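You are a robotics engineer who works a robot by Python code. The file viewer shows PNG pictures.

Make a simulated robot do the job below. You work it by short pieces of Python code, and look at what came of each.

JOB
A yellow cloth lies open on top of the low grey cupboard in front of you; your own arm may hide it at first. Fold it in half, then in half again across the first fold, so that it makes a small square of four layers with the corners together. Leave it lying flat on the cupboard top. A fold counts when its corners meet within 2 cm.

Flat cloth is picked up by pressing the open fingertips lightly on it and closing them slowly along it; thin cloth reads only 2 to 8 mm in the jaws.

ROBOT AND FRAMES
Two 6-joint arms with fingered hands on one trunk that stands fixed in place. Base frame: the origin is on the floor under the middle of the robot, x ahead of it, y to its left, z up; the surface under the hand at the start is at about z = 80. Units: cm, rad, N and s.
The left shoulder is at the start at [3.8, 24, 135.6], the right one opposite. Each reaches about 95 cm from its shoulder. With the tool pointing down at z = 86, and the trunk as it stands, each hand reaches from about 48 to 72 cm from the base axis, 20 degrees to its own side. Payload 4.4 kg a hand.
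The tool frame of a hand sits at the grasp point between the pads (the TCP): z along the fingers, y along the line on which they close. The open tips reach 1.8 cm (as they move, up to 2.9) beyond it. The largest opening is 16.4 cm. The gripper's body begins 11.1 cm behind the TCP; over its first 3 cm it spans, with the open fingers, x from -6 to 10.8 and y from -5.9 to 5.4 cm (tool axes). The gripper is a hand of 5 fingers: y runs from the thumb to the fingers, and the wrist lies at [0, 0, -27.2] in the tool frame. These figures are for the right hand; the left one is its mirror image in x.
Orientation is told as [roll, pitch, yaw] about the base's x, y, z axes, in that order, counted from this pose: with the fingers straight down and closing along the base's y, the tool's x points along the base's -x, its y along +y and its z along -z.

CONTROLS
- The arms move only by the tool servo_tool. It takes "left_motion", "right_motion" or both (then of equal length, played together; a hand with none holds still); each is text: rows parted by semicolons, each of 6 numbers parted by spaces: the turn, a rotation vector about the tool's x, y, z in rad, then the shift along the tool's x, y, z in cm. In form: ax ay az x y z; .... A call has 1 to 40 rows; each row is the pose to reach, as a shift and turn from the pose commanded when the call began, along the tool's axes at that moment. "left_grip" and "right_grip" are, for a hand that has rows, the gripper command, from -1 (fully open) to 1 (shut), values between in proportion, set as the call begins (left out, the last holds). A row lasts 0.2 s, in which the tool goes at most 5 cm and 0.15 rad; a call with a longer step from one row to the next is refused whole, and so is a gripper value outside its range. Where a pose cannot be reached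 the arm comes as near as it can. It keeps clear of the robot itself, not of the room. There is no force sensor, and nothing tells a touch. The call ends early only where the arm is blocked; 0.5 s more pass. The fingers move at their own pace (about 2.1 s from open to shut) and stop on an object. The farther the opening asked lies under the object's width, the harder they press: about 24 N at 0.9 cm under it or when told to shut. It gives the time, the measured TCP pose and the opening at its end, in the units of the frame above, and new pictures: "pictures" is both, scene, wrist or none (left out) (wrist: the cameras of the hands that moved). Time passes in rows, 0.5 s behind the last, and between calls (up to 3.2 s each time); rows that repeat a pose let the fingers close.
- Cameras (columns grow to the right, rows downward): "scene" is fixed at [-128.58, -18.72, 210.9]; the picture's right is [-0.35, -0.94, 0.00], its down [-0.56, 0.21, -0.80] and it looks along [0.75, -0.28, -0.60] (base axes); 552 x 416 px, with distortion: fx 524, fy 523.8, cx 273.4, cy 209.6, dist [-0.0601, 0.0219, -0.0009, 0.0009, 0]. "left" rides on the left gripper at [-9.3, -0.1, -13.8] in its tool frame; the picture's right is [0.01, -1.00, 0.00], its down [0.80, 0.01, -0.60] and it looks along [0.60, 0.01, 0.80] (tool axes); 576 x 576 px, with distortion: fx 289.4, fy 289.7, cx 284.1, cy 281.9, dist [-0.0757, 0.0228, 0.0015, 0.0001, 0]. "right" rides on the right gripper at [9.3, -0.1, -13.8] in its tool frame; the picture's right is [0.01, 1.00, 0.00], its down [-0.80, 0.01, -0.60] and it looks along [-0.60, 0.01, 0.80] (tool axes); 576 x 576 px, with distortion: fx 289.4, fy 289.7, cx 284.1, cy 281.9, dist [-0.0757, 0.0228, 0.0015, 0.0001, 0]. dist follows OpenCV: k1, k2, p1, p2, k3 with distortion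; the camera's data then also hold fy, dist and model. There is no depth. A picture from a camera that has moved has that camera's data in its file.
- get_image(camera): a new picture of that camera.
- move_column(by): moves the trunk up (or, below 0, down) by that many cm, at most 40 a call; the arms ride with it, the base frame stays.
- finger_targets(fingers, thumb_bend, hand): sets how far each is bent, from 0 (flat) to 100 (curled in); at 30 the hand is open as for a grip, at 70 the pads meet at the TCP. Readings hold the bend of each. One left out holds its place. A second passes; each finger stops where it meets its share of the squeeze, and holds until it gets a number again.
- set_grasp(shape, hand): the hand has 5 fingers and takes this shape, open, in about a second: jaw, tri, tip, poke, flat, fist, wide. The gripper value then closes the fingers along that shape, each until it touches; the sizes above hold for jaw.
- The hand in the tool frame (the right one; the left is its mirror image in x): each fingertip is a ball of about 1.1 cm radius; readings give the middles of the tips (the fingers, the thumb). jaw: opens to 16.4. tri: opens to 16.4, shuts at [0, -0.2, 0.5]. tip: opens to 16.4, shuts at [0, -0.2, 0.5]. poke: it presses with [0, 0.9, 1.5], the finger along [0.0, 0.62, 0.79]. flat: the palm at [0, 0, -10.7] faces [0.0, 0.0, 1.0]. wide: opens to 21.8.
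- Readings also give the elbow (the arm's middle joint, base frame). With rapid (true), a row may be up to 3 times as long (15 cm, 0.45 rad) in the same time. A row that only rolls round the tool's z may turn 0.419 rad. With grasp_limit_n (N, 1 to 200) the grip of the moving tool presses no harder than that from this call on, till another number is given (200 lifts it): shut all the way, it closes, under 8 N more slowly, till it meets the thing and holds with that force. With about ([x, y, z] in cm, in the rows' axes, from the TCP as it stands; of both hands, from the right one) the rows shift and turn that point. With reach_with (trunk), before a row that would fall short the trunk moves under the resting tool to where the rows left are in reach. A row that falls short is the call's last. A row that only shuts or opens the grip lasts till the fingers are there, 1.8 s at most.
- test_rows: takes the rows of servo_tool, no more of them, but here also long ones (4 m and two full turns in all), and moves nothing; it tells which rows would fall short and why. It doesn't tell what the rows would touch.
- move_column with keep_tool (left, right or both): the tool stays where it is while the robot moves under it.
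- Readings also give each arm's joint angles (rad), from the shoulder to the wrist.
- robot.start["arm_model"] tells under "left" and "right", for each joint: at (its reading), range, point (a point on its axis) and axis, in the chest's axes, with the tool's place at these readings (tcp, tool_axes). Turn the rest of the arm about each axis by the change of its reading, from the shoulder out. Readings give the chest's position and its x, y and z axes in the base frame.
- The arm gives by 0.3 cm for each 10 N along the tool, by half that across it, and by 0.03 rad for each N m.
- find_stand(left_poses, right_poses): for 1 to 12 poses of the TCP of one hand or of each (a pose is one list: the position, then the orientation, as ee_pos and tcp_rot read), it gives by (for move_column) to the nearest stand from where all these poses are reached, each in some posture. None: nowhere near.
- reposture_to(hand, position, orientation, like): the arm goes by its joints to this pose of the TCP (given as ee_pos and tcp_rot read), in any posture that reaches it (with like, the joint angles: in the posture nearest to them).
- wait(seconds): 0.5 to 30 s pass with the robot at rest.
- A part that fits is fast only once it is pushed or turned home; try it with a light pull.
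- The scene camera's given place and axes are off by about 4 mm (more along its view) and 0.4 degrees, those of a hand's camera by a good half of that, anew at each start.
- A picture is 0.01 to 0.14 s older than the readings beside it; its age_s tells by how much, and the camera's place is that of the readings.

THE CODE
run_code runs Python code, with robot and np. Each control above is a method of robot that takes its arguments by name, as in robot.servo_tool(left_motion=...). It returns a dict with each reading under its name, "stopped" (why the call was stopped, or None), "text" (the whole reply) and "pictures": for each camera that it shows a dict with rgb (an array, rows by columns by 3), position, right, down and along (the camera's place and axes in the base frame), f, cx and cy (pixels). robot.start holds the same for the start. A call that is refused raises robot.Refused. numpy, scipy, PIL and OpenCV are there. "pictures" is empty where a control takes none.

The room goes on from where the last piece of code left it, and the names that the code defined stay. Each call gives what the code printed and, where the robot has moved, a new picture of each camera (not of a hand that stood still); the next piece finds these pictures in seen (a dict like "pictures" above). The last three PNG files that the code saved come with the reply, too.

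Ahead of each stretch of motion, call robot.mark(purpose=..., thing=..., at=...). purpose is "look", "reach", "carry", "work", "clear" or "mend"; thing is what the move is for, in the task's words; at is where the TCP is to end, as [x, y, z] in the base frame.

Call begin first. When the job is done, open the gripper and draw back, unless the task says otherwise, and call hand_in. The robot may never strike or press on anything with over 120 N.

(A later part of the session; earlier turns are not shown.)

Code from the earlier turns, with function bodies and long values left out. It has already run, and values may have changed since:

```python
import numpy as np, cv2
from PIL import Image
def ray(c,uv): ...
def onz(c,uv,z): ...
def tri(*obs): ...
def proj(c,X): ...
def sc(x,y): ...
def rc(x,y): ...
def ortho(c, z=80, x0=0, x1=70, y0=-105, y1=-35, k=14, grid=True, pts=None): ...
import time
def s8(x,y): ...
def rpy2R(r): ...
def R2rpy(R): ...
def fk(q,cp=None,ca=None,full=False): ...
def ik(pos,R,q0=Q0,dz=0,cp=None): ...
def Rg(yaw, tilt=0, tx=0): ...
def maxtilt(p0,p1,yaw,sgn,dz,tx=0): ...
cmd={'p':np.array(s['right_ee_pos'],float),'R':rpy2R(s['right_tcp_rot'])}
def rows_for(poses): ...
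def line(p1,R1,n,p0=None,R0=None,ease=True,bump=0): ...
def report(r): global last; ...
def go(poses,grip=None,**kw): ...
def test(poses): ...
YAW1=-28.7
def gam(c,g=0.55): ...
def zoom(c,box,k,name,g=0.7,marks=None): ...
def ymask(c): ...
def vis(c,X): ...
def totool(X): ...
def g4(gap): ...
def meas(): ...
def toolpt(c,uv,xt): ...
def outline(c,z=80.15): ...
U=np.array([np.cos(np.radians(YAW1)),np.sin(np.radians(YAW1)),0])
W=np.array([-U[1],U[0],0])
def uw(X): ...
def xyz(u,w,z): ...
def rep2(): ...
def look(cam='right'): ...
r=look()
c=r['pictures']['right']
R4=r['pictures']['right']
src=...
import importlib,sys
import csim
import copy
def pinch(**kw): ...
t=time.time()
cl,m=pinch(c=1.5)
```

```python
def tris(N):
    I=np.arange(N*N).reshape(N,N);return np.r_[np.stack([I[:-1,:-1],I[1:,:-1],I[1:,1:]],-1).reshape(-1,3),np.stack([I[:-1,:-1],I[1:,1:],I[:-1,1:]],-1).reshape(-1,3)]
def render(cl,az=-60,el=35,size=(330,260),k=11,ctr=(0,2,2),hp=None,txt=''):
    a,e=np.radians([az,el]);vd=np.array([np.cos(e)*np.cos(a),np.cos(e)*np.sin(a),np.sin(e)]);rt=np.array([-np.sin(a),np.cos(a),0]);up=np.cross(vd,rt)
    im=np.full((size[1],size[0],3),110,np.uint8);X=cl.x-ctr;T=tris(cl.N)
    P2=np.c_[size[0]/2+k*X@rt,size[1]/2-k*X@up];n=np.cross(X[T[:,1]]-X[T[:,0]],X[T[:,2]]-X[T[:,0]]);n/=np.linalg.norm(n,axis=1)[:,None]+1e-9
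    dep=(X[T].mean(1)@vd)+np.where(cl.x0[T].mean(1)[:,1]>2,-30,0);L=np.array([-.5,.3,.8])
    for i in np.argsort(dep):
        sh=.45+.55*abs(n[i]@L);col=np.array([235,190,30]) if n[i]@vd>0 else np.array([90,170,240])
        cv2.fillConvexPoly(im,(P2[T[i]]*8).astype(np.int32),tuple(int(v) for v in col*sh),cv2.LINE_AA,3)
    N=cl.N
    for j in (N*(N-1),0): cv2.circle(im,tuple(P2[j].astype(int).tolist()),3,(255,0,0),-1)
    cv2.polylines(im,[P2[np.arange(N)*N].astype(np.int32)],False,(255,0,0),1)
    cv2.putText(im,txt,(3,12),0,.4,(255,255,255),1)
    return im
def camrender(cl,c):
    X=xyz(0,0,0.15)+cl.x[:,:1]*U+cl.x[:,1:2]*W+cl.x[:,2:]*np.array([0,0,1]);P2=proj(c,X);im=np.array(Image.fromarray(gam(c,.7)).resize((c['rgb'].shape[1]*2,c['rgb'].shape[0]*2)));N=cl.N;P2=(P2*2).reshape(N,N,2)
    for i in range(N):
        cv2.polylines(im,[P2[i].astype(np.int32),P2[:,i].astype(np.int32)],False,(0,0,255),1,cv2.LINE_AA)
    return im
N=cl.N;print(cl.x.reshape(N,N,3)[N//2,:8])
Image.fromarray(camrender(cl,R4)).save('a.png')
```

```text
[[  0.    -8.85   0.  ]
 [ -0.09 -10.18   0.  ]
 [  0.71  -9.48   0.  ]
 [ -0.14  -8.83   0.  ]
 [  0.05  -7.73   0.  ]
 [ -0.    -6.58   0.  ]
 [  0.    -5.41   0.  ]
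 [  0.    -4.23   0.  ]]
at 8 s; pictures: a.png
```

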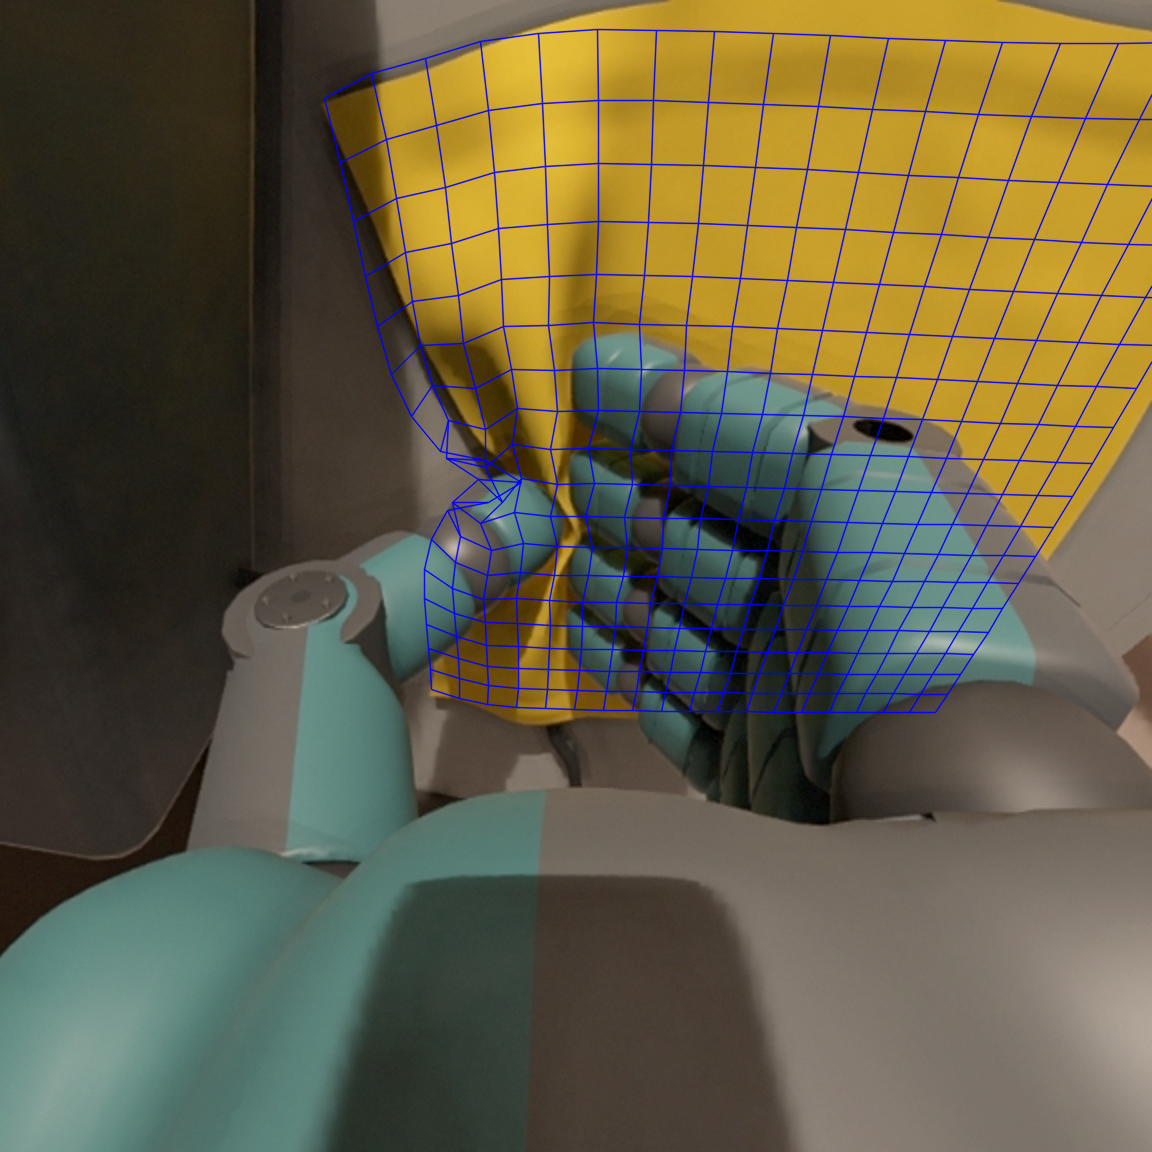

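```python
def pinch(**kw):
    cl=csim.Cloth(N=23,dt=3.3e-4,**kw);N=23;i=11
    tg={(i,0):(0,-8.8,0),(i,1):(0,-8.0,.55),(i,2):(0,-7.72,1.5),(i,3):(0,-7.6,2.45),(i,4):(0,-7.5,1.47),(i,5):(0,-7.3,.5),(i,6):(0,-6.5,0)}
    for d in (-4,-1,1,4): tg[(i+d,6)]=(d*cl.h*.99,-6.55,0)
    for d in (-1,1): tg[(i+d,4)]=(d*cl.h*.98,-7.55,1.45)
    idx=np.array([a*N+b for a,b in tg]);X1=np.array(list(tg.values()));X0=cl.x0[idx].copy()
    n=int(.5/cl.dt)
    for k in range(n+600):
        a=min(1,k/n);X=X0+(X1-X0)*a;X[:,2]=X1[:,2]*np.sqrt(a*(2-a))
        cl.step(pins=(idx,X))
    cl.attach([i*N+2,i*N+3,i*N+4,(i-1)*N+4,(i+1)*N+4],np.array([0,-7.6,1.9]),csim.HR(0));return cl
from scipy.interpolate import PchipInterpolator
def mkpath(K):
    K=np.array(K,float);d=np.r_[0,np.cumsum(np.linalg.norm(np.diff(K[:,:2],axis=0),axis=1)+1e-3+.05*abs(np.diff(K[:,2])))];f=PchipInterpolator(d/d[-1],K)
    return lambda a:(lambda q:(np.array([0,q[0],q[1]]),q[2],0,0))(f(a))
def sub(path,a0,a1): return lambda a:path(a0+(a1-a0)*a)
def sim(cl0,K,T=2.0,nf=5,lift=(6,5),txt=''):
    cl=copy.deepcopy(cl0);path=mkpath(K);fr=[]
    for i in range(nf):
        csim.run(cl,sub(path,i/nf,(i+1)/nf),T/nf);fr.append(render(cl,az=-150,el=30,txt=txt+str(path((i+1)/nf)[0][1:].round(1))))
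    p,t,_,_=path(1);csim.run(cl,lambda a:(p,t,0,0),.2)
    cl.ai=np.zeros(0,int)
    csim.run(cl,lambda a:(p,t,.6*a,2.5*a),.3)
    csim.run(cl,lambda a:(p+np.array([0,lift[0]*a,lift[1]*a*a]),t,.6,2.5),.6);csim.run(cl,lambda a:(p+np.array([0,lift[0],lift[1]+10]),t,.6,2.5),.3)
    fr.append(render(cl,az=-150,el=50,txt='released'))
    return cl,np.hstack(fr)
t=time.time();CL={c:pinch(c=c) for c in (1.0,1.5,2.2)};print(time.time()-t)
for c in CL: print(c,CL[c].corners()[2:].round(1).tolist())
Image.fromarray(np.hstack([camrender(CL[c],R4)[:800,200:900] for c in CL])).save('a.png')
```

```text
4.971911907196045
1.0 [[9.7, -12.1, 0.0], [-9.7, -12.1, 0.0]]
1.5 [[9.8, -12.2, 0.0], [-9.8, -12.2, 0.0]]
2.2 [[9.9, -12.3, 0.0], [-9.9, -12.3, 0.0]]
at 8 s; pictures: none, as the robot has not moved
```

```python
t=time.time()
Khi=[(-7.6,1.9,0),(-7,5,4),(-4,7.8,12),(0,8,20),(3.5,6.2,25),(5.5,3.5,25)]
Klo=[(-7.6,1.9,0),(-6.5,3.8,4),(-3.5,4.8,12),(0,4.8,20),(3.5,4.4,25),(5.5,3.5,25)]
for nm,K in (('a',Khi),('b',Klo)):
    rows=[]
    for c in CL:
        cl,im=sim(CL[c],K,txt='c%.1f '%c);rows.append(im);print(nm,c,cl.corners().round(1).tolist(),cl.x[11*23].round(1))
    Image.fromarray(np.vstack(rows)).save(nm+'.png')
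print(time.time()-t)
```

```text
a 1.0 [[-10.9, 9.3, 0.0], [10.9, 9.3, 0.0], [2.2, -3.4, 0.0], [-2.2, -3.4, 0.0]] [0. 6. 0.]
a 1.5 [[-10.9, 9.3, 0.0], [10.9, 9.3, 0.0], [2.0, -4.1, 0.0], [-2.0, -4.1, 0.0]] [0.  6.3 0.1]
a 2.2 [[-10.8, 9.5, 0.0], [10.8, 9.5, 0.0], [10.8, 9.5, -0.0], [-10.8, 9.5, 0.0]] [0.  9.6 0. ]
b 1.0 [[-10.9, 9.5, 0.0], [10.9, 9.5, 0.0], [4.0, -3.2, 0.0], [-4.0, -3.2, 0.0]] [0.  5.4 0. ]
b 1.5 [[-10.9, 9.5, 0.0], [10.9, 9.5, 0.0], [6.4, -2.7, 0.0], [-6.4, -2.7, 0.0]] [0.  5.9 0.1]
b 2.2 [[-10.8, 9.4, 0.0], [10.8, 9.4, 0.0], [10.8, 9.4, 0.0], [-10.8, 9.4, 0.0]] [ 0.   9.5 -0. ]
158.94602155685425
at 8 s; pictures: a.png, b.png
```

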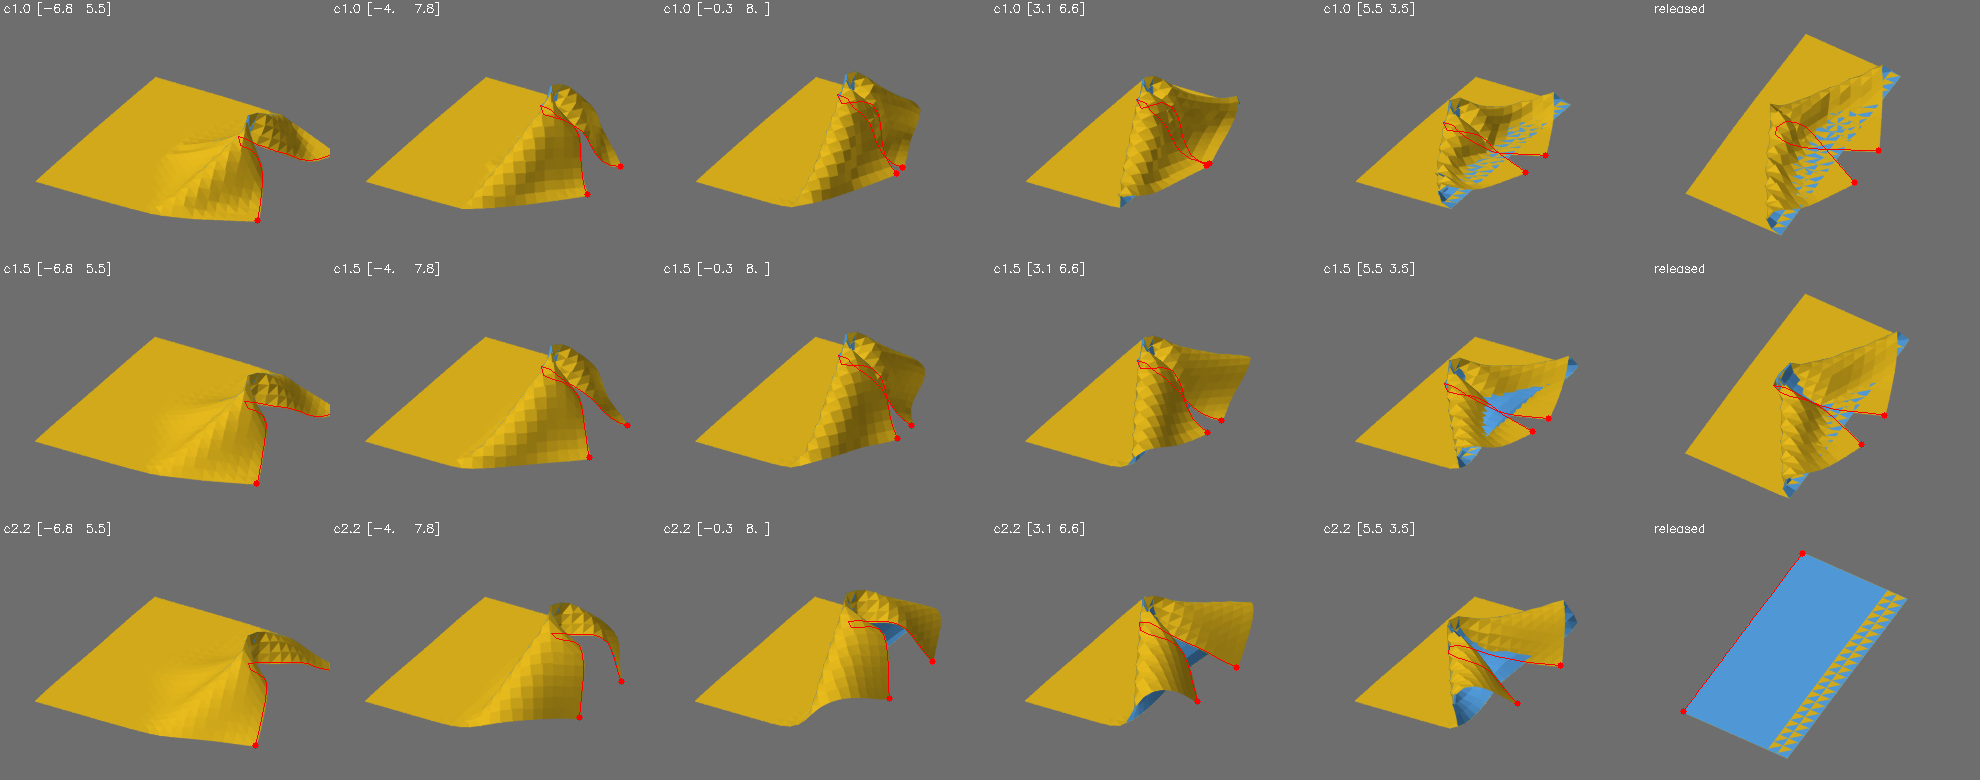

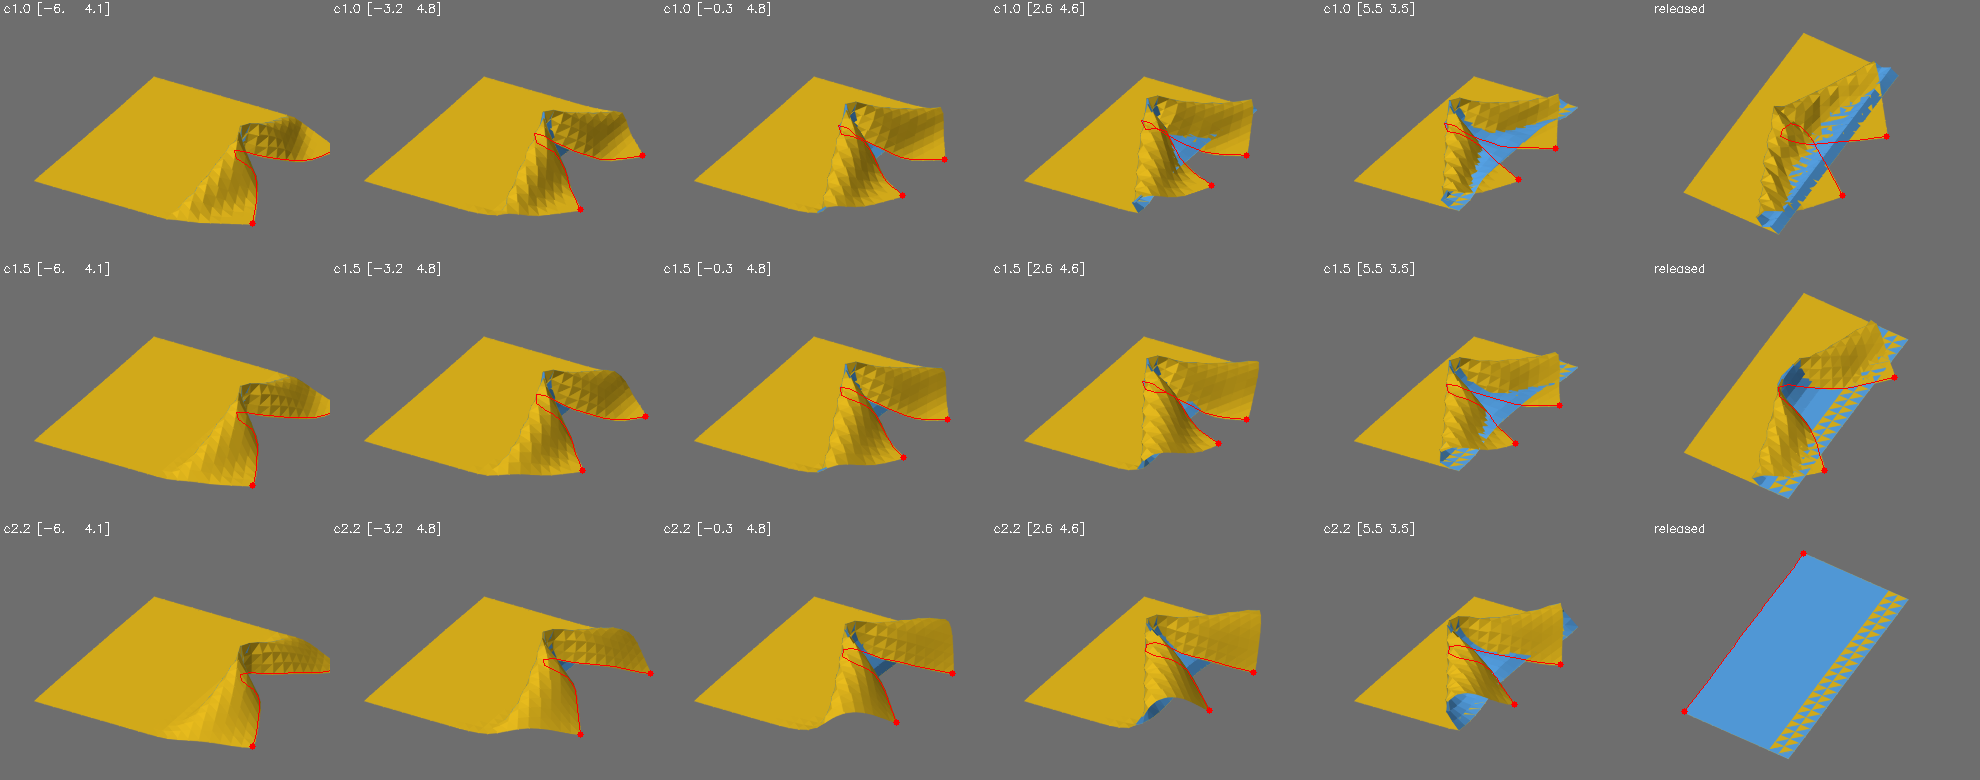

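```python
U0=0.5
def P1(w,z,t,u=U0): return (xyz(u,w,z+0.15),Rg(YAW1,-t))
def arc(K,n,Pf=P1):
    K=np.array(K,float);d=np.r_[0,np.cumsum(np.linalg.norm(np.diff(K[:,:2],axis=0),axis=1)+1e-3+.05*abs(np.diff(K[:,2])))];f=PchipInterpolator(d/d[-1],K)
    out=[]
    for i in range(1,n+1):
        a=i/n;a=.5*a+.5*(3*a*a-2*a**3);out.append(Pf(*f(a)))
    return out
print(uw(cmd['p']))
ps=arc([(-7.35,1.7,0.4),(-6.8,5,4),(-4,7.6,12)],6)
test(ps)
robot.mark(purpose='work',thing='yellow cloth: first fold',at=ps[-1][0].tolist())
r=go(ps);rep2()
```

```text
[ 0.45 -7.34  1.85]
every row is in reach
right fingertips at the last pose, as now bent (base frame): [[29.7, -70.8, 86.7], [32.3, -72.2, 86.7], [34.7, -73.5, 86.7], [37.3, -74.9, 86.8], [32.3, -75.1, 87.6]]
t 9.9 stopped None pos [ 33.06 -73.51  87.49] err [-0.06  0.04 -0.26] rot err [ 0.32 -0.58 -0.22] gap 0.0 bend [71.0, 70.0]
 tips [[4.32, 0.79, 0.68], [1.48, 0.81, 0.61], [-1.43, 0.82, 0.68], [-4.25, 0.82, 0.68], [0.01, -1.69, 0.45]] q [-0.016, 1.15, 0.0, 1.274, -2.183, 1.466, 1.817]
 tips world [[29.56, -70.91, 86.62], [32.08, -72.23, 86.71], [34.64, -73.62, 86.66], [37.12, -74.96, 86.69], [32.22, -75.04, 87.41]]
 tcp uw [ 0.43 -3.99  7.49] tips uw [[-3.89, -3.39, 6.62], [-1.05, -3.34, 6.71], [1.86, -3.33, 6.66], [4.68, -3.31, 6.69], [0.43, -5.74, 7.41]]
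at 10 s; pictures: scene, right
```

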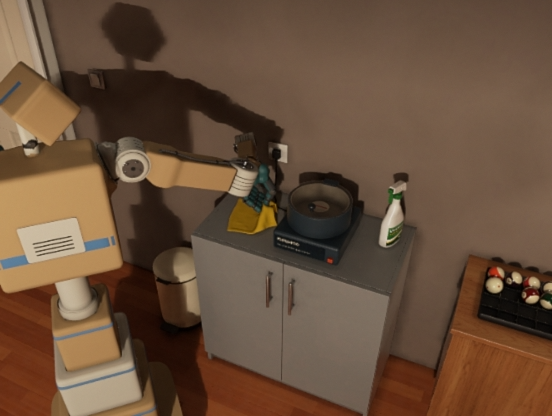

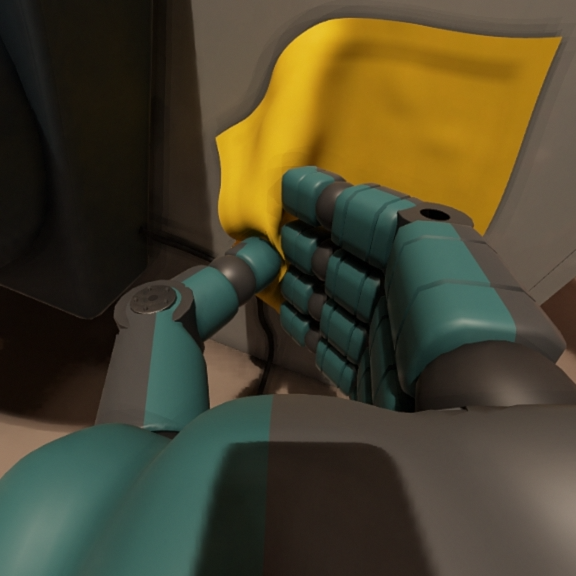

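```python
R5=seen['right'];S5=seen['scene']
zoom(R5,(150,0,576,400),3,'a.png',0.6)
zoom(S5,(210,160,310,250),12,'b.png',0.6)
print('A',uw(onz(R5,(561,37.5),80.15)))
K=[(-7.6,1.9,0),(-6.9,5,4),(-4,7.4,12)]
L5={}
for c in CL:
    cl=copy.deepcopy(CL[c]);path=mkpath(K);csim.run(cl,path,1.2);csim.run(cl,lambda a:path(1),.4);L5[c]=cl;print(c,cl.corners().round(1).tolist())
def camrender(cl,c,k=2,du=0.45):
    X=xyz(du,0,0.15)+cl.x[:,:1]*U+cl.x[:,1:2]*W+cl.x[:,2:]*np.array([0,0,1]);P2=proj(c,X);im=np.array(Image.fromarray(gam(c,.7)).resize((c['rgb'].shape[1]*k,c['rgb'].shape[0]*k),Image.BICUBIC));N=cl.N;P2=((P2+.5)*k).reshape(N,N,2)
    for i in range(0,N,2):
        e=i in (0,N-1)
        cv2.polylines(im,[P2[i].astype(np.int32),P2[:,i].astype(np.int32)],False,(255,0,0) if e else (0,0,255),1,cv2.LINE_AA)
    return im
Image.fromarray(np.vstack([np.hstack([camrender(L5[c],R5)[:700,300:900] for c in CL]),np.hstack([camrender(L5[c],S5,8)[185*8:245*8,218*8:293*8] for c in CL])])).save('c.png')
```

```text
A [-10.76   8.27   0.15]
1.0 [[-10.9, 9.3, 0.0], [10.9, 9.3, 0.0], [3.2, -9.5, 0.0], [-3.2, -9.5, 0.0]]
1.5 [[-10.9, 9.4, 0.0], [10.9, 9.4, 0.0], [3.9, -10.0, 0.0], [-3.9, -10.0, 0.0]]
2.2 [[-10.9, 9.4, 0.0], [10.9, 9.4, 0.0], [4.6, -9.6, 0.0], [-4.6, -9.6, 0.0]]
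at 10 s; pictures: a.png, b.png, c.png
```

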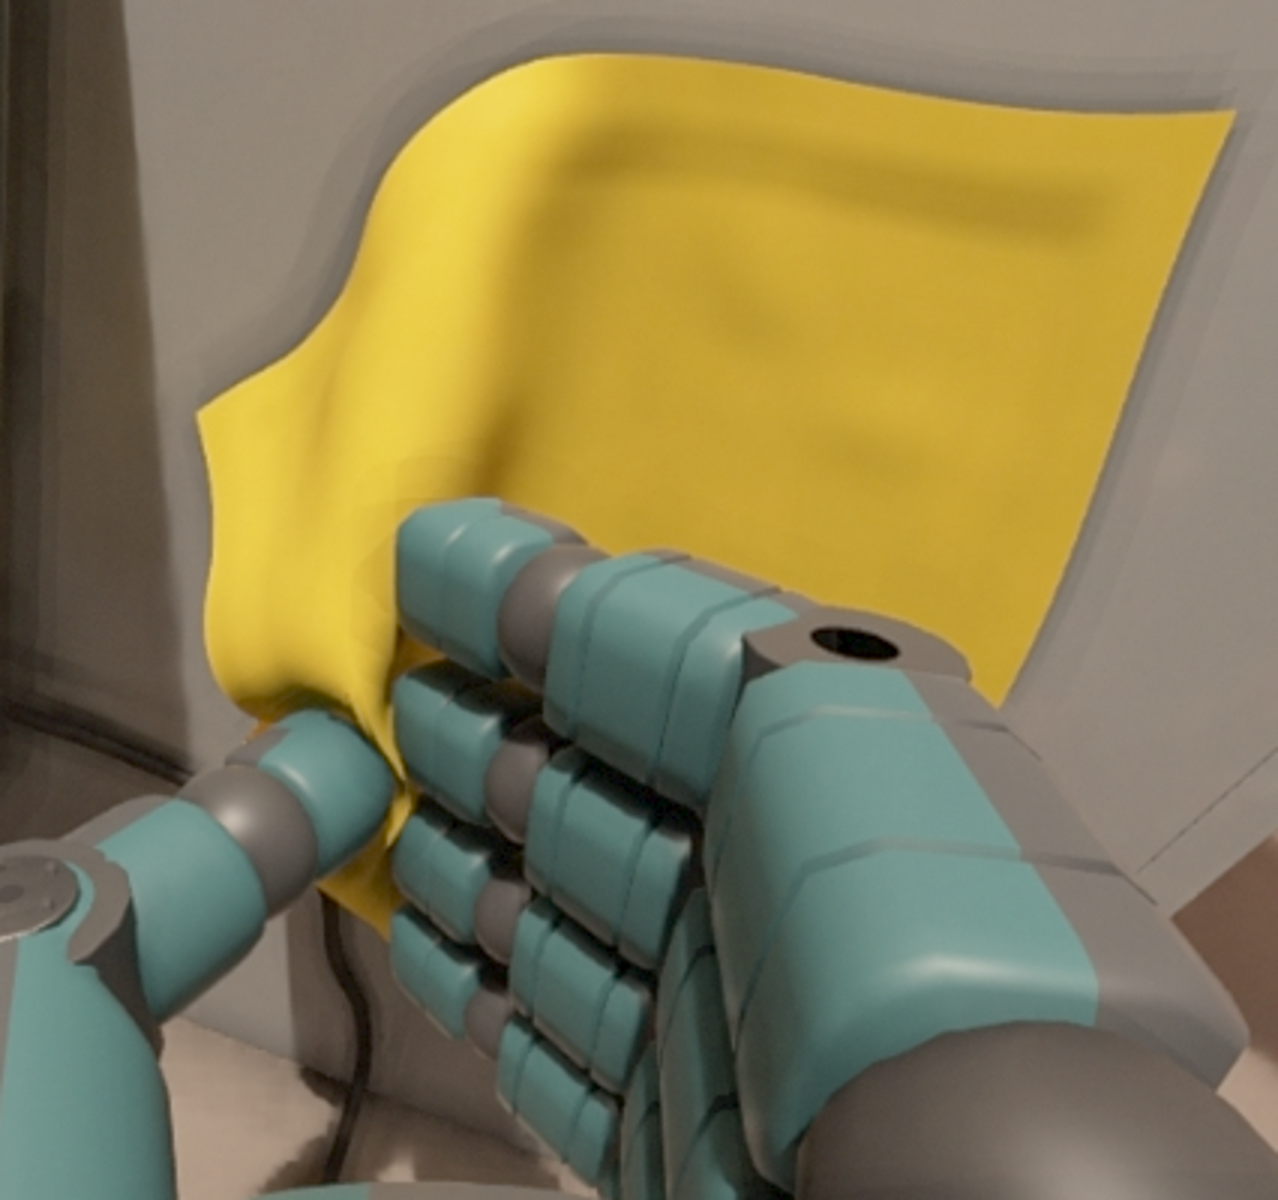

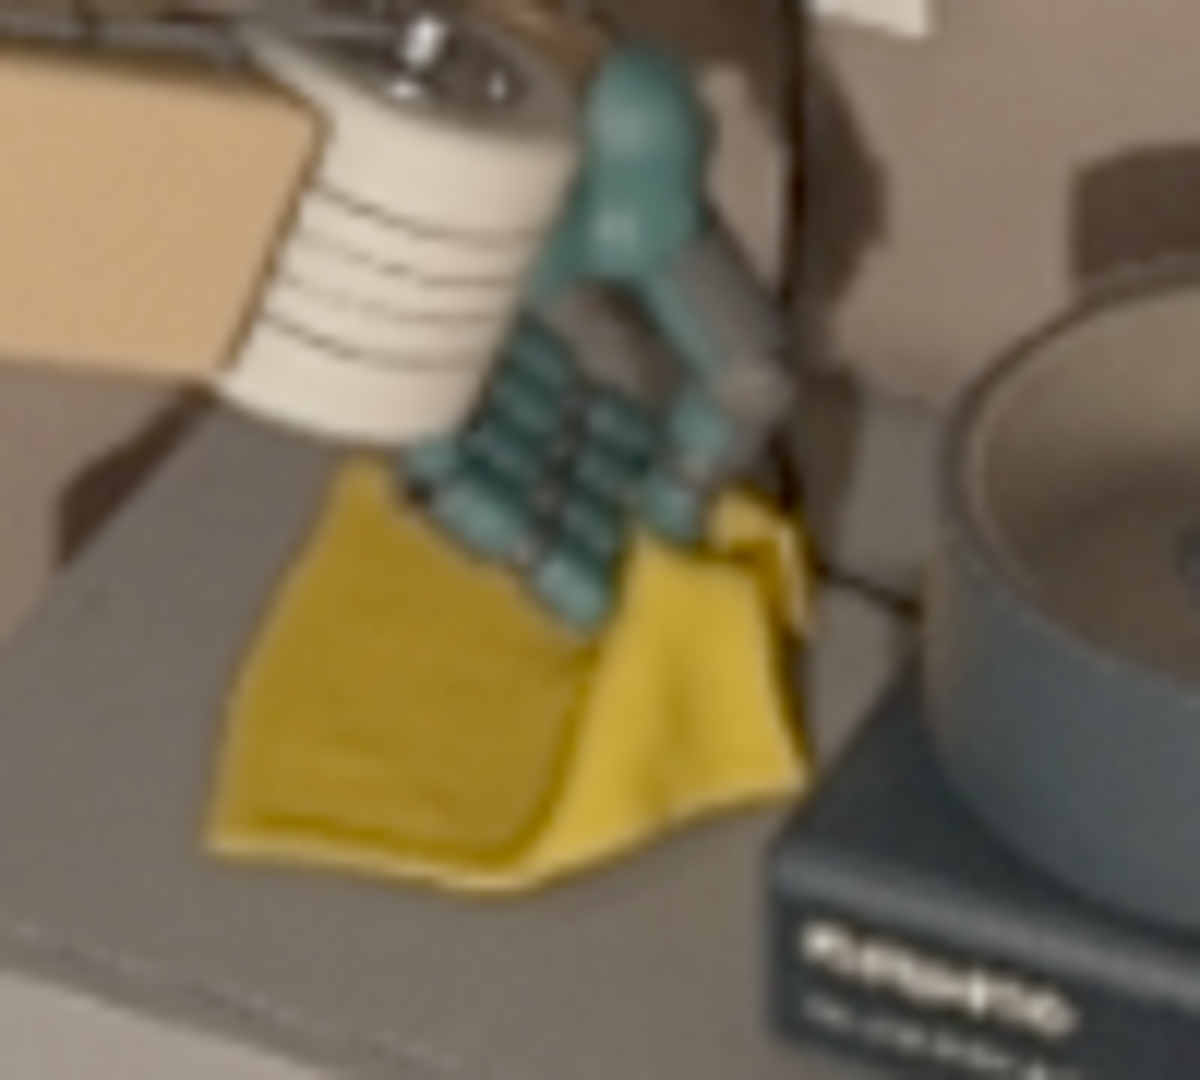

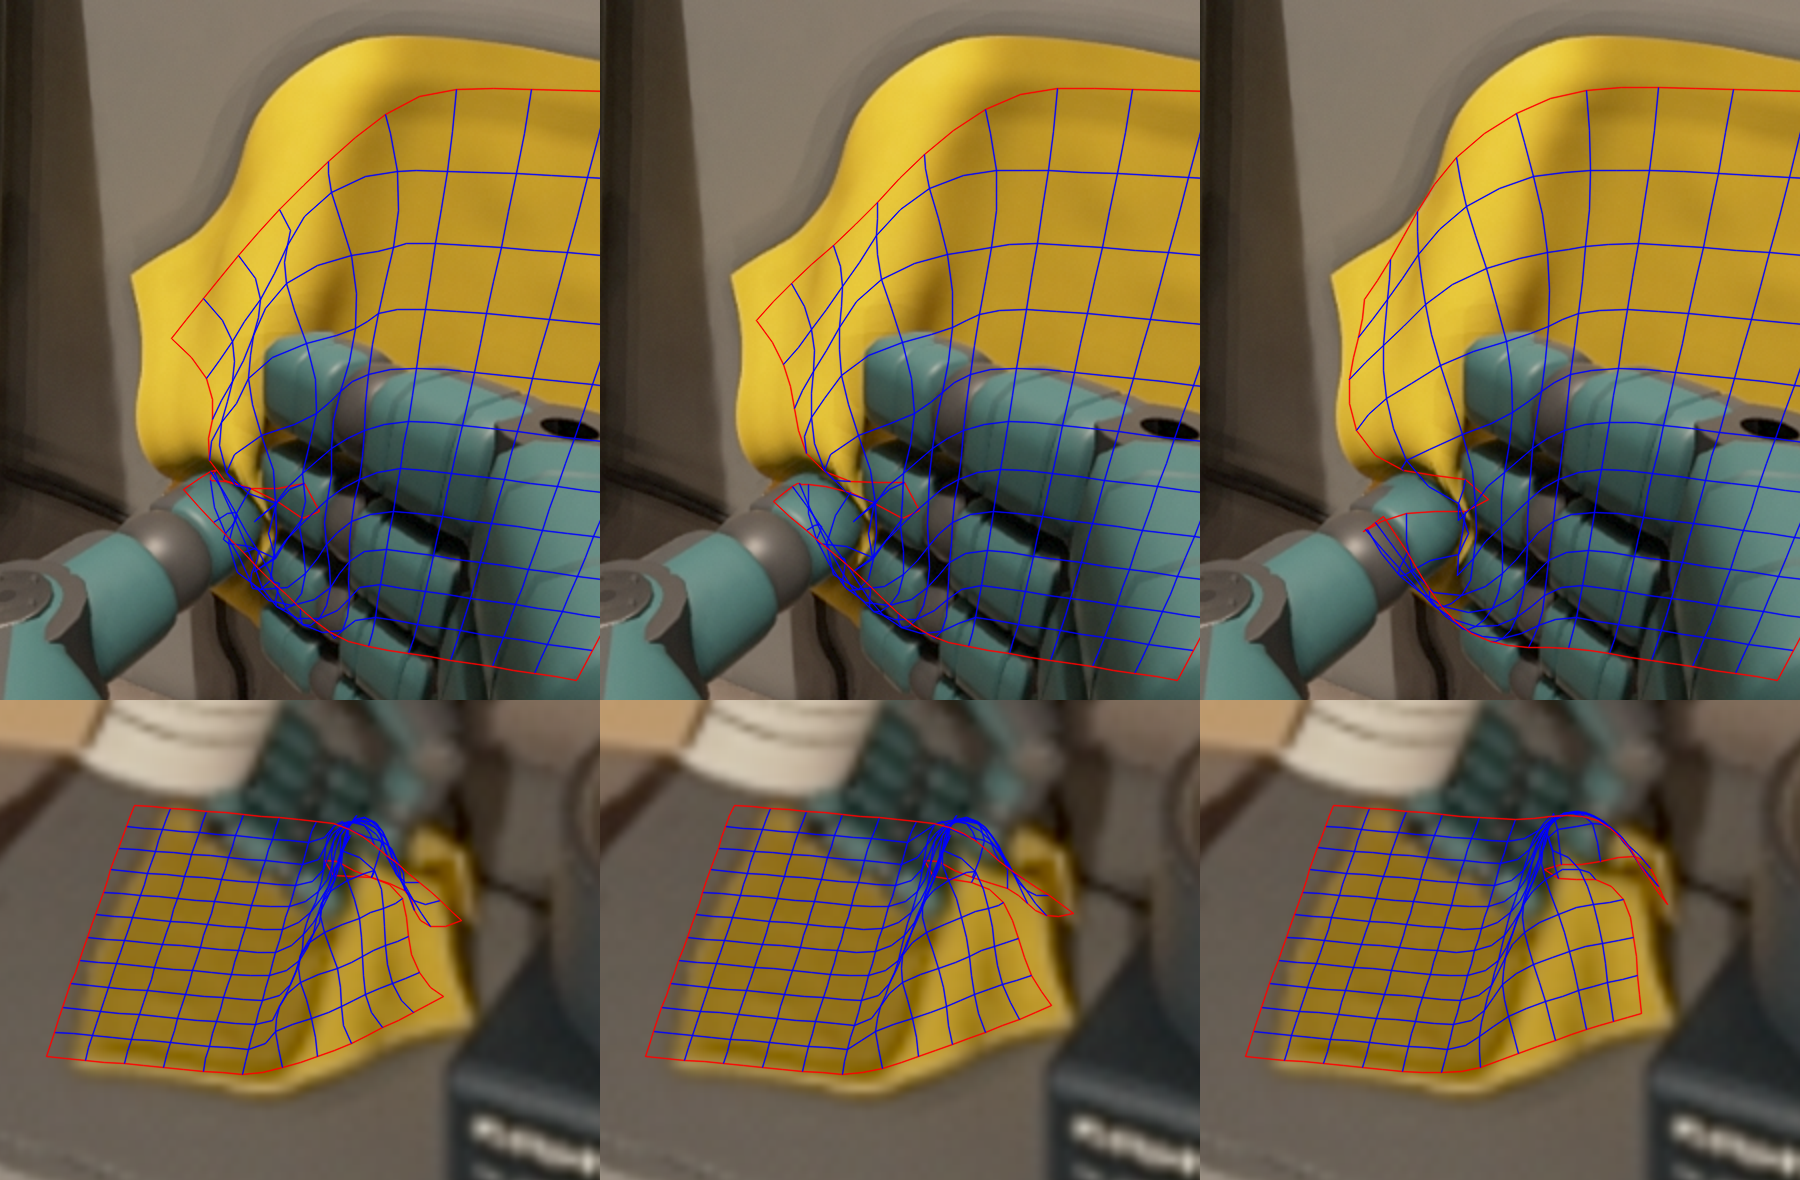

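```python
import os,shutil
print(os.cpu_count(),len(os.sched_getaffinity(0)),shutil.which('gcc'),shutil.which('cc'),sys.version)
x,e=tri((R5,(150+197/3-.5,412/3-.5)),(S5,(210+805/12-.5,160+780/12-.5)));print('D',uw(x),e,uw(onz(R5,(150+197/3-.5,412/3-.5),80.3)))
o=uw(outline(R5,80.3));print(o[(o[:,0]<-2)][::3,:2].round(1).tolist())
```

```text
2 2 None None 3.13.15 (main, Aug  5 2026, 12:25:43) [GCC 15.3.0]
D [ -4.83 -11.03   0.22] [0.27, 0.27] [ -4.99 -10.73   0.3 ]
[[-11.5, -2.6], [-11.4, -3.0], [-11.3, -3.5], [-11.1, -3.9], [-11.1, -4.4], [-10.8, -4.8], [-10.6, -5.2], [-10.3, -5.6], [-9.8, -6.1], [-9.4, -6.4], [-8.9, -6.6], [-8.5, -6.7], [-8.0, -6.9], [-7.5, -7.2], [-6.9, -7.7], [-6.4, -8.3], [-6.0, -9.0], [-5.7, -9.6], [-5.3, -10.3], [-4.7, -10.7], [-4.2, -10.6], [-3.5, -10.6], [-2.9, -10.6], [-2.4, -10.7], [-2.2, -5.9], [-2.9, -5.7], [-3.3, -5.1], [-3.5, -4.5], [-3.6, -3.8], [-3.4, -3.2], [-3.3, -2.6], [-3.1, -1.9], [-2.7, -1.3], [-2.5, -0.7], [-2.7, -0.1], [-2.7, 0.5], [-2.6, 1.1], [-2.5, 1.7], [-2.3, 2.4], [-2.1, 3.0], [-2.0, 3.6], [-2.6, 8.9], [-3.2, 8.9], [-3.7, 8.8], [-4.3, 8.7], [-4.9, 8.7], [-5.4, 8.7], [-5.9, 8.6], [-6.4, 8.5], [-6.9, 8.5], [-7.3, 8.5], [-7.8, 8.4], [-8.2, 8.4], [-8.6, 8.3], [-9.0, 8.3], [-9.3, 8.3], [-9.7, 8.2], [-10.0, 8.2], [-10.4, 8.2], [-10.7, 8.2], [-10.7, 7.8], [-10.7, 7.4], [-10.7, 7.0], [-10.7, 6.6], [-10.7, 6.2], [-10.8, 5.7], [-10.8, 5.3], [-10.8, 4.9], [-10.8, 4.4], [-10.9, 4.0], [-10.9, 3.5], [-11.0, 3.1], [-11.0, 2.6], [-11.1, 2.1], [-11.1, 1.7], [-11.2, 1.2], [-11.3, 0.7], [-11.3, 0.3], [-11.4, -0.2], [-11.4, -0.7], [-11.4, -1.1], [-11.4, -1.6], [-11.5, -2.1], [-11.5, -2.5]]
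at 10 s; pictures: none, as the robot has not moved
```

```python
src='''
import numpy as np, scipy.sparse as sp
from scipy.spatial.transform import Rotation as Rot
from csim import hand,HR
G=981.;F=np.float32
class BC:
    def __init__(s,c,mu,csh=300.,N=19,L=21.7,cs=1100.,damp=2.,dt=6e-4):
        s.c,s.mu,s.csh=[np.array(a,F) for a in np.broadcast_arrays(np.atleast_1d(c),mu,csh)];B=s.B=len(s.c)
        s.N=N;h=s.h=L/(N-1);g=np.linspace(-L/2,L/2,N)
        s.x0=np.stack([*np.meshgrid(g,g,indexing='ij'),np.zeros((N,N))],-1).reshape(-1,3)
        s.x=np.repeat(s.x0[:,:,None],B,2).astype(F);s.v=np.zeros_like(s.x);s.damp=damp;s.dt=dt;I=np.arange(N*N).reshape(N,N)
        E=[(I[:-1].ravel(),I[1:].ravel(),0),(I[:,:-1].ravel(),I[:,1:].ravel(),0),(I[:-1,:-1].ravel(),I[1:,1:].ravel(),1),(I[1:,:-1].ravel(),I[:-1,1:].ravel(),1)]
        a=np.concatenate([e[0] for e in E]);b=np.concatenate([e[1] for e in E]);ty=np.concatenate([np.full(len(e[0]),e[2]) for e in E])
        s.k=(np.where(ty[:,None]==0,cs,s.csh[None])**2/h**2).astype(F)
        n=len(a);s.D=sp.csr_matrix((np.r_[np.ones(n),-np.ones(n)],(np.r_[np.arange(n),np.arange(n)],np.r_[b,a])),shape=(n,N*N),dtype=F);s.Dt=s.D.T.tocsr()
        s.l0=np.linalg.norm(s.D@s.x0,axis=1)[:,None].astype(F)
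        d2=sp.diags([1.,-2,1],[0,1,2],shape=(N-2,N));d1=sp.diags([-1.,1],[0,1],shape=(N-1,N));Id=sp.eye(N)
        A=sp.kron(d2,Id);Bm=sp.kron(Id,d2);C=sp.kron(d1,d1)
        s.K=(A.T@A+Bm.T@Bm+2*C.T@C).tocsr().astype(F);s.kb=(G*s.c**3/h**4).astype(F)
        s.ai=None;s.cand=None;s.muf=1.0
    def take(s,ix):
        import copy;o=copy.copy(s);ix=np.array(ix)
        for n in ('c','mu','csh','kb','x','v','k'): setattr(o,n,np.ascontiguousarray(getattr(s,n)[...,ix]))
        if s.ai is not None: o.al=s.al[...,ix].copy()
        o.B=len(ix);return o
    def attach(s,idx,p,R):  # p (B,3) R (B,3,3)
        s.ai=np.array(idx);s.al=np.einsum('nib,bij->njb',s.x[s.ai]-p.T[None],R)
    def step(s,pins=None,sph=None):
        dt=s.dt;n=len(s.x);B=s.B
        e=(s.D@(s.x+F(1.5e-4)*s.v).reshape(n,-1)).reshape(-1,3,B);l=np.sqrt(e[:,0]**2+e[:,1]**2+e[:,2]**2)
        e*=(s.k*(1-s.l0/l))[:,None]
        a=(s.Dt@e.reshape(len(e),-1)).reshape(n,3,B)+(s.K@(s.x+F(1e-3)*s.v).reshape(n,-1)).reshape(n,3,B)*s.kb
        a[:,2]+=G;v=s.v*F(1-dt*s.damp)-F(dt)*a
        if sph is not None:
            i,b,C,r,V=sph;vv=v[i,:,b];d=s.x[i,:,b]+dt*vv-C;dd=np.sqrt((d*d).sum(1));m=np.nonzero(dd<r)[0]
            if len(m):
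                nn=d[m]/dd[m,None];dv=np.minimum((r[m]-dd[m])/dt*.4,40);vr=vv[m]-V[m];vt=vr-nn*(vr*nn).sum(1)[:,None];nt=np.linalg.norm(vt,axis=1)+1e-9
                v[i[m],:,b[m]]+=nn*dv[:,None]-vt*np.minimum(1,s.muf*dv/nt)[:,None]
        dv=np.maximum(0,-(s.x[:,2]/F(dt)+v[:,2]));v[:,2]+=dv;nt=np.sqrt(v[:,0]**2+v[:,1]**2)+F(1e-6);v[:,:2]*=np.maximum(0,1-s.mu*dv/nt)[:,None]
        if pins is not None: v[pins[0]]=(pins[1]-s.x[pins[0]])/dt
        s.v=v;s.x=s.x+F(dt)*v
    def one(s,b):
        class O: pass
        o=O();o.x=s.x[:,:,b].astype(float);o.x0=s.x0;o.N=s.N;return o
    def corners(s): N=s.N;return s.x[[N-1,N*N-1,N*(N-1),0]].transpose(2,0,1)
def run(cl,paths,T,spheres=True):
    n=int(T/cl.dt);K=20
    def st(a):
        P=[];Rs=[];Cs=[];cache={}
        for f in paths:
            if id(f) not in cache:
                p,t,gf,gt=f(a);R=HR(t) if np.ndim(t)==0 else t;C,r=hand(gf,gt);cache[id(f)]=(np.array(p,float),R,p+C@R.T,r)
            p,R,C,r=cache[id(f)];P.append(p);Rs.append(R);Cs.append(C)
        P=np.array(P);Rs=np.array(Rs)
        X=None if cl.ai is None else np.einsum('njb,bij->nib',cl.al,Rs)+P.T[None]
        return X,np.array(Cs,F),r
    A=st(0)
    for i0 in range(0,n,K):
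        Bn=st(min(1,(i0+K)/n))
        if spheres:
            X=cl.x.transpose(2,0,1);C=A[1]
            d=np.sqrt(np.maximum(0,(X*X).sum(2)[:,:,None]+(C*C).sum(2)[:,None]-2*X@C.transpose(0,2,1)))-A[2]
            j=d.argmin(2);b,i=np.nonzero(d.min(2)<.7);j=j[b,i];C0=A[1][b,j];C1=Bn[1][b,j];V=(C1-C0)/(K*cl.dt);r=A[2][j]
        for k in range(1,K+1):
            t=k/K
            cl.step(None if cl.ai is None else (cl.ai,A[0]*(1-t)+Bn[0]*t),(i,b,C0*(1-t)+C1*t,r,V) if spheres and len(i) else None)
        A=Bn
'''
open('bsim.py','w').write(src);import bsim;importlib.reload(bsim)
def bpinch(c,mu,csh=300.):
    cl=bsim.BC(c,mu,csh);N=19;i=9
    tg={(i,0):(0,-9.0,0),(i,1):(0,-8.05,.55),(i,2):(0,-7.72,1.65),(i,3):(0,-7.6,2.7),(i,4):(0,-7.55,1.5),(i,5):(0,-7.35,.33)}
    for d in (-4,-1,1,4): tg[(i+d,6)]=(d*cl.h*.98,-6.15,0)
    for d in (-1,1): tg[(i+d,4)]=(d*cl.h*.98,-7.6,1.45)
    idx=np.array([a*N+b for a,b in tg]);X1=np.array(list(tg.values()));X0=cl.x0[idx].copy()
    n=int(.5/cl.dt)
    for k in range(n+400):
        a=min(1,k/n);X=X0+(X1-X0)*a;X[:,2]=X1[:,2]*np.sqrt(a*(2-a))
        cl.step(pins=(idx,X[:,:,None]))
    cl.attach([i*N+2,i*N+3,i*N+4,(i-1)*N+4,(i+1)*N+4],np.tile([0,-7.6,1.9],(cl.B,1)),np.tile(csim.HR(0),(cl.B,1,1)));return cl
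t=time.time()
cs_=[1.2,1.5,1.8,2.1];par=[(c,mu,csh) for c in cs_ for mu,csh in ((.4,300),(.9,300),(.6,100))]
bc=bpinch(*np.array(par).T);print(bc.corners()[:,3].round(1).tolist())
path=mkpath([(-7.6,1.9,0),(-6.9,5,4),(-4,7.4,12)]);bsim.run(bc,[path]*bc.B,1.2);pe=lambda a:path(1);bsim.run(bc,[pe]*bc.B,.4)
for p_,cc in zip(par,bc.corners()): print(p_,cc[0].round(1),cc[3].round(1))
print(time.time()-t)
ims=[camrender(bc.one(b),R5,du=.2)[:600,350:850] for b in range(bc.B)]
Image.fromarray(np.vstack([np.hstack(ims[k::3]) for k in range(3)])).save('a.png')
```

```text
[[-9.199999809265137, -13.199999809265137, 0.0], [-9.800000190734863, -12.399999618530273, 0.0], [-10.199999809265137, -11.899999618530273, 0.0], [-9.300000190734863, -13.300000190734863, 0.0], [-9.5, -13.0, 0.0], [-10.0, -12.100000381469727, 0.0], [-9.399999618530273, -13.300000190734863, 0.0], [-9.699999809265137, -13.0, 0.0], [-9.899999618530273, -12.199999809265137, 0.0], [-9.5, -13.399999618530273, 0.0], [-9.699999809265137, -13.100000381469727, 0.0], [-9.699999809265137, -12.399999618530273, 0.0]]
(1.2, 0.4, 300) [-10.9   8.2   0. ] [ -2.4 -10.    0. ]
(1.2, 0.9, 300) [-10.8   8.5   0. ] [ -2.7 -10.3   0. ]
(1.2, 0.6, 100) [-10.7   9.4   0. ] [-3.6 -9.5  0. ]
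(1.5, 0.4, 300) [-10.9   8.3   0. ] [ -2.6 -10.3   0. ]
(1.5, 0.9, 300) [-10.8   8.6   0. ] [ -2.9 -10.4   0. ]
(1.5, 0.6, 100) [-10.8   9.3   0. ] [-4.  -9.9  0. ]
(1.8, 0.4, 300) [-10.9   8.3   0. ] [ -3.  -10.5   0. ]
(1.8, 0.9, 300) [-10.8   8.6   0. ] [ -3.3 -10.5   0. ]
(1.8, 0.6, 100) [-10.8   9.2   0. ] [ -4.6 -10.4   0. ]
(2.1, 0.4, 300) [-10.9   8.3   0. ] [ -3.6 -10.6   0. ]
(2.1, 0.9, 300) [-10.8   8.5   0. ] [ -3.7 -10.5   0. ]
(2.1, 0.6, 100) [-10.8   9.    0. ] [ -4.9 -10.7   0. ]
5.302826881408691
at 10 s; pictures: a.png
```

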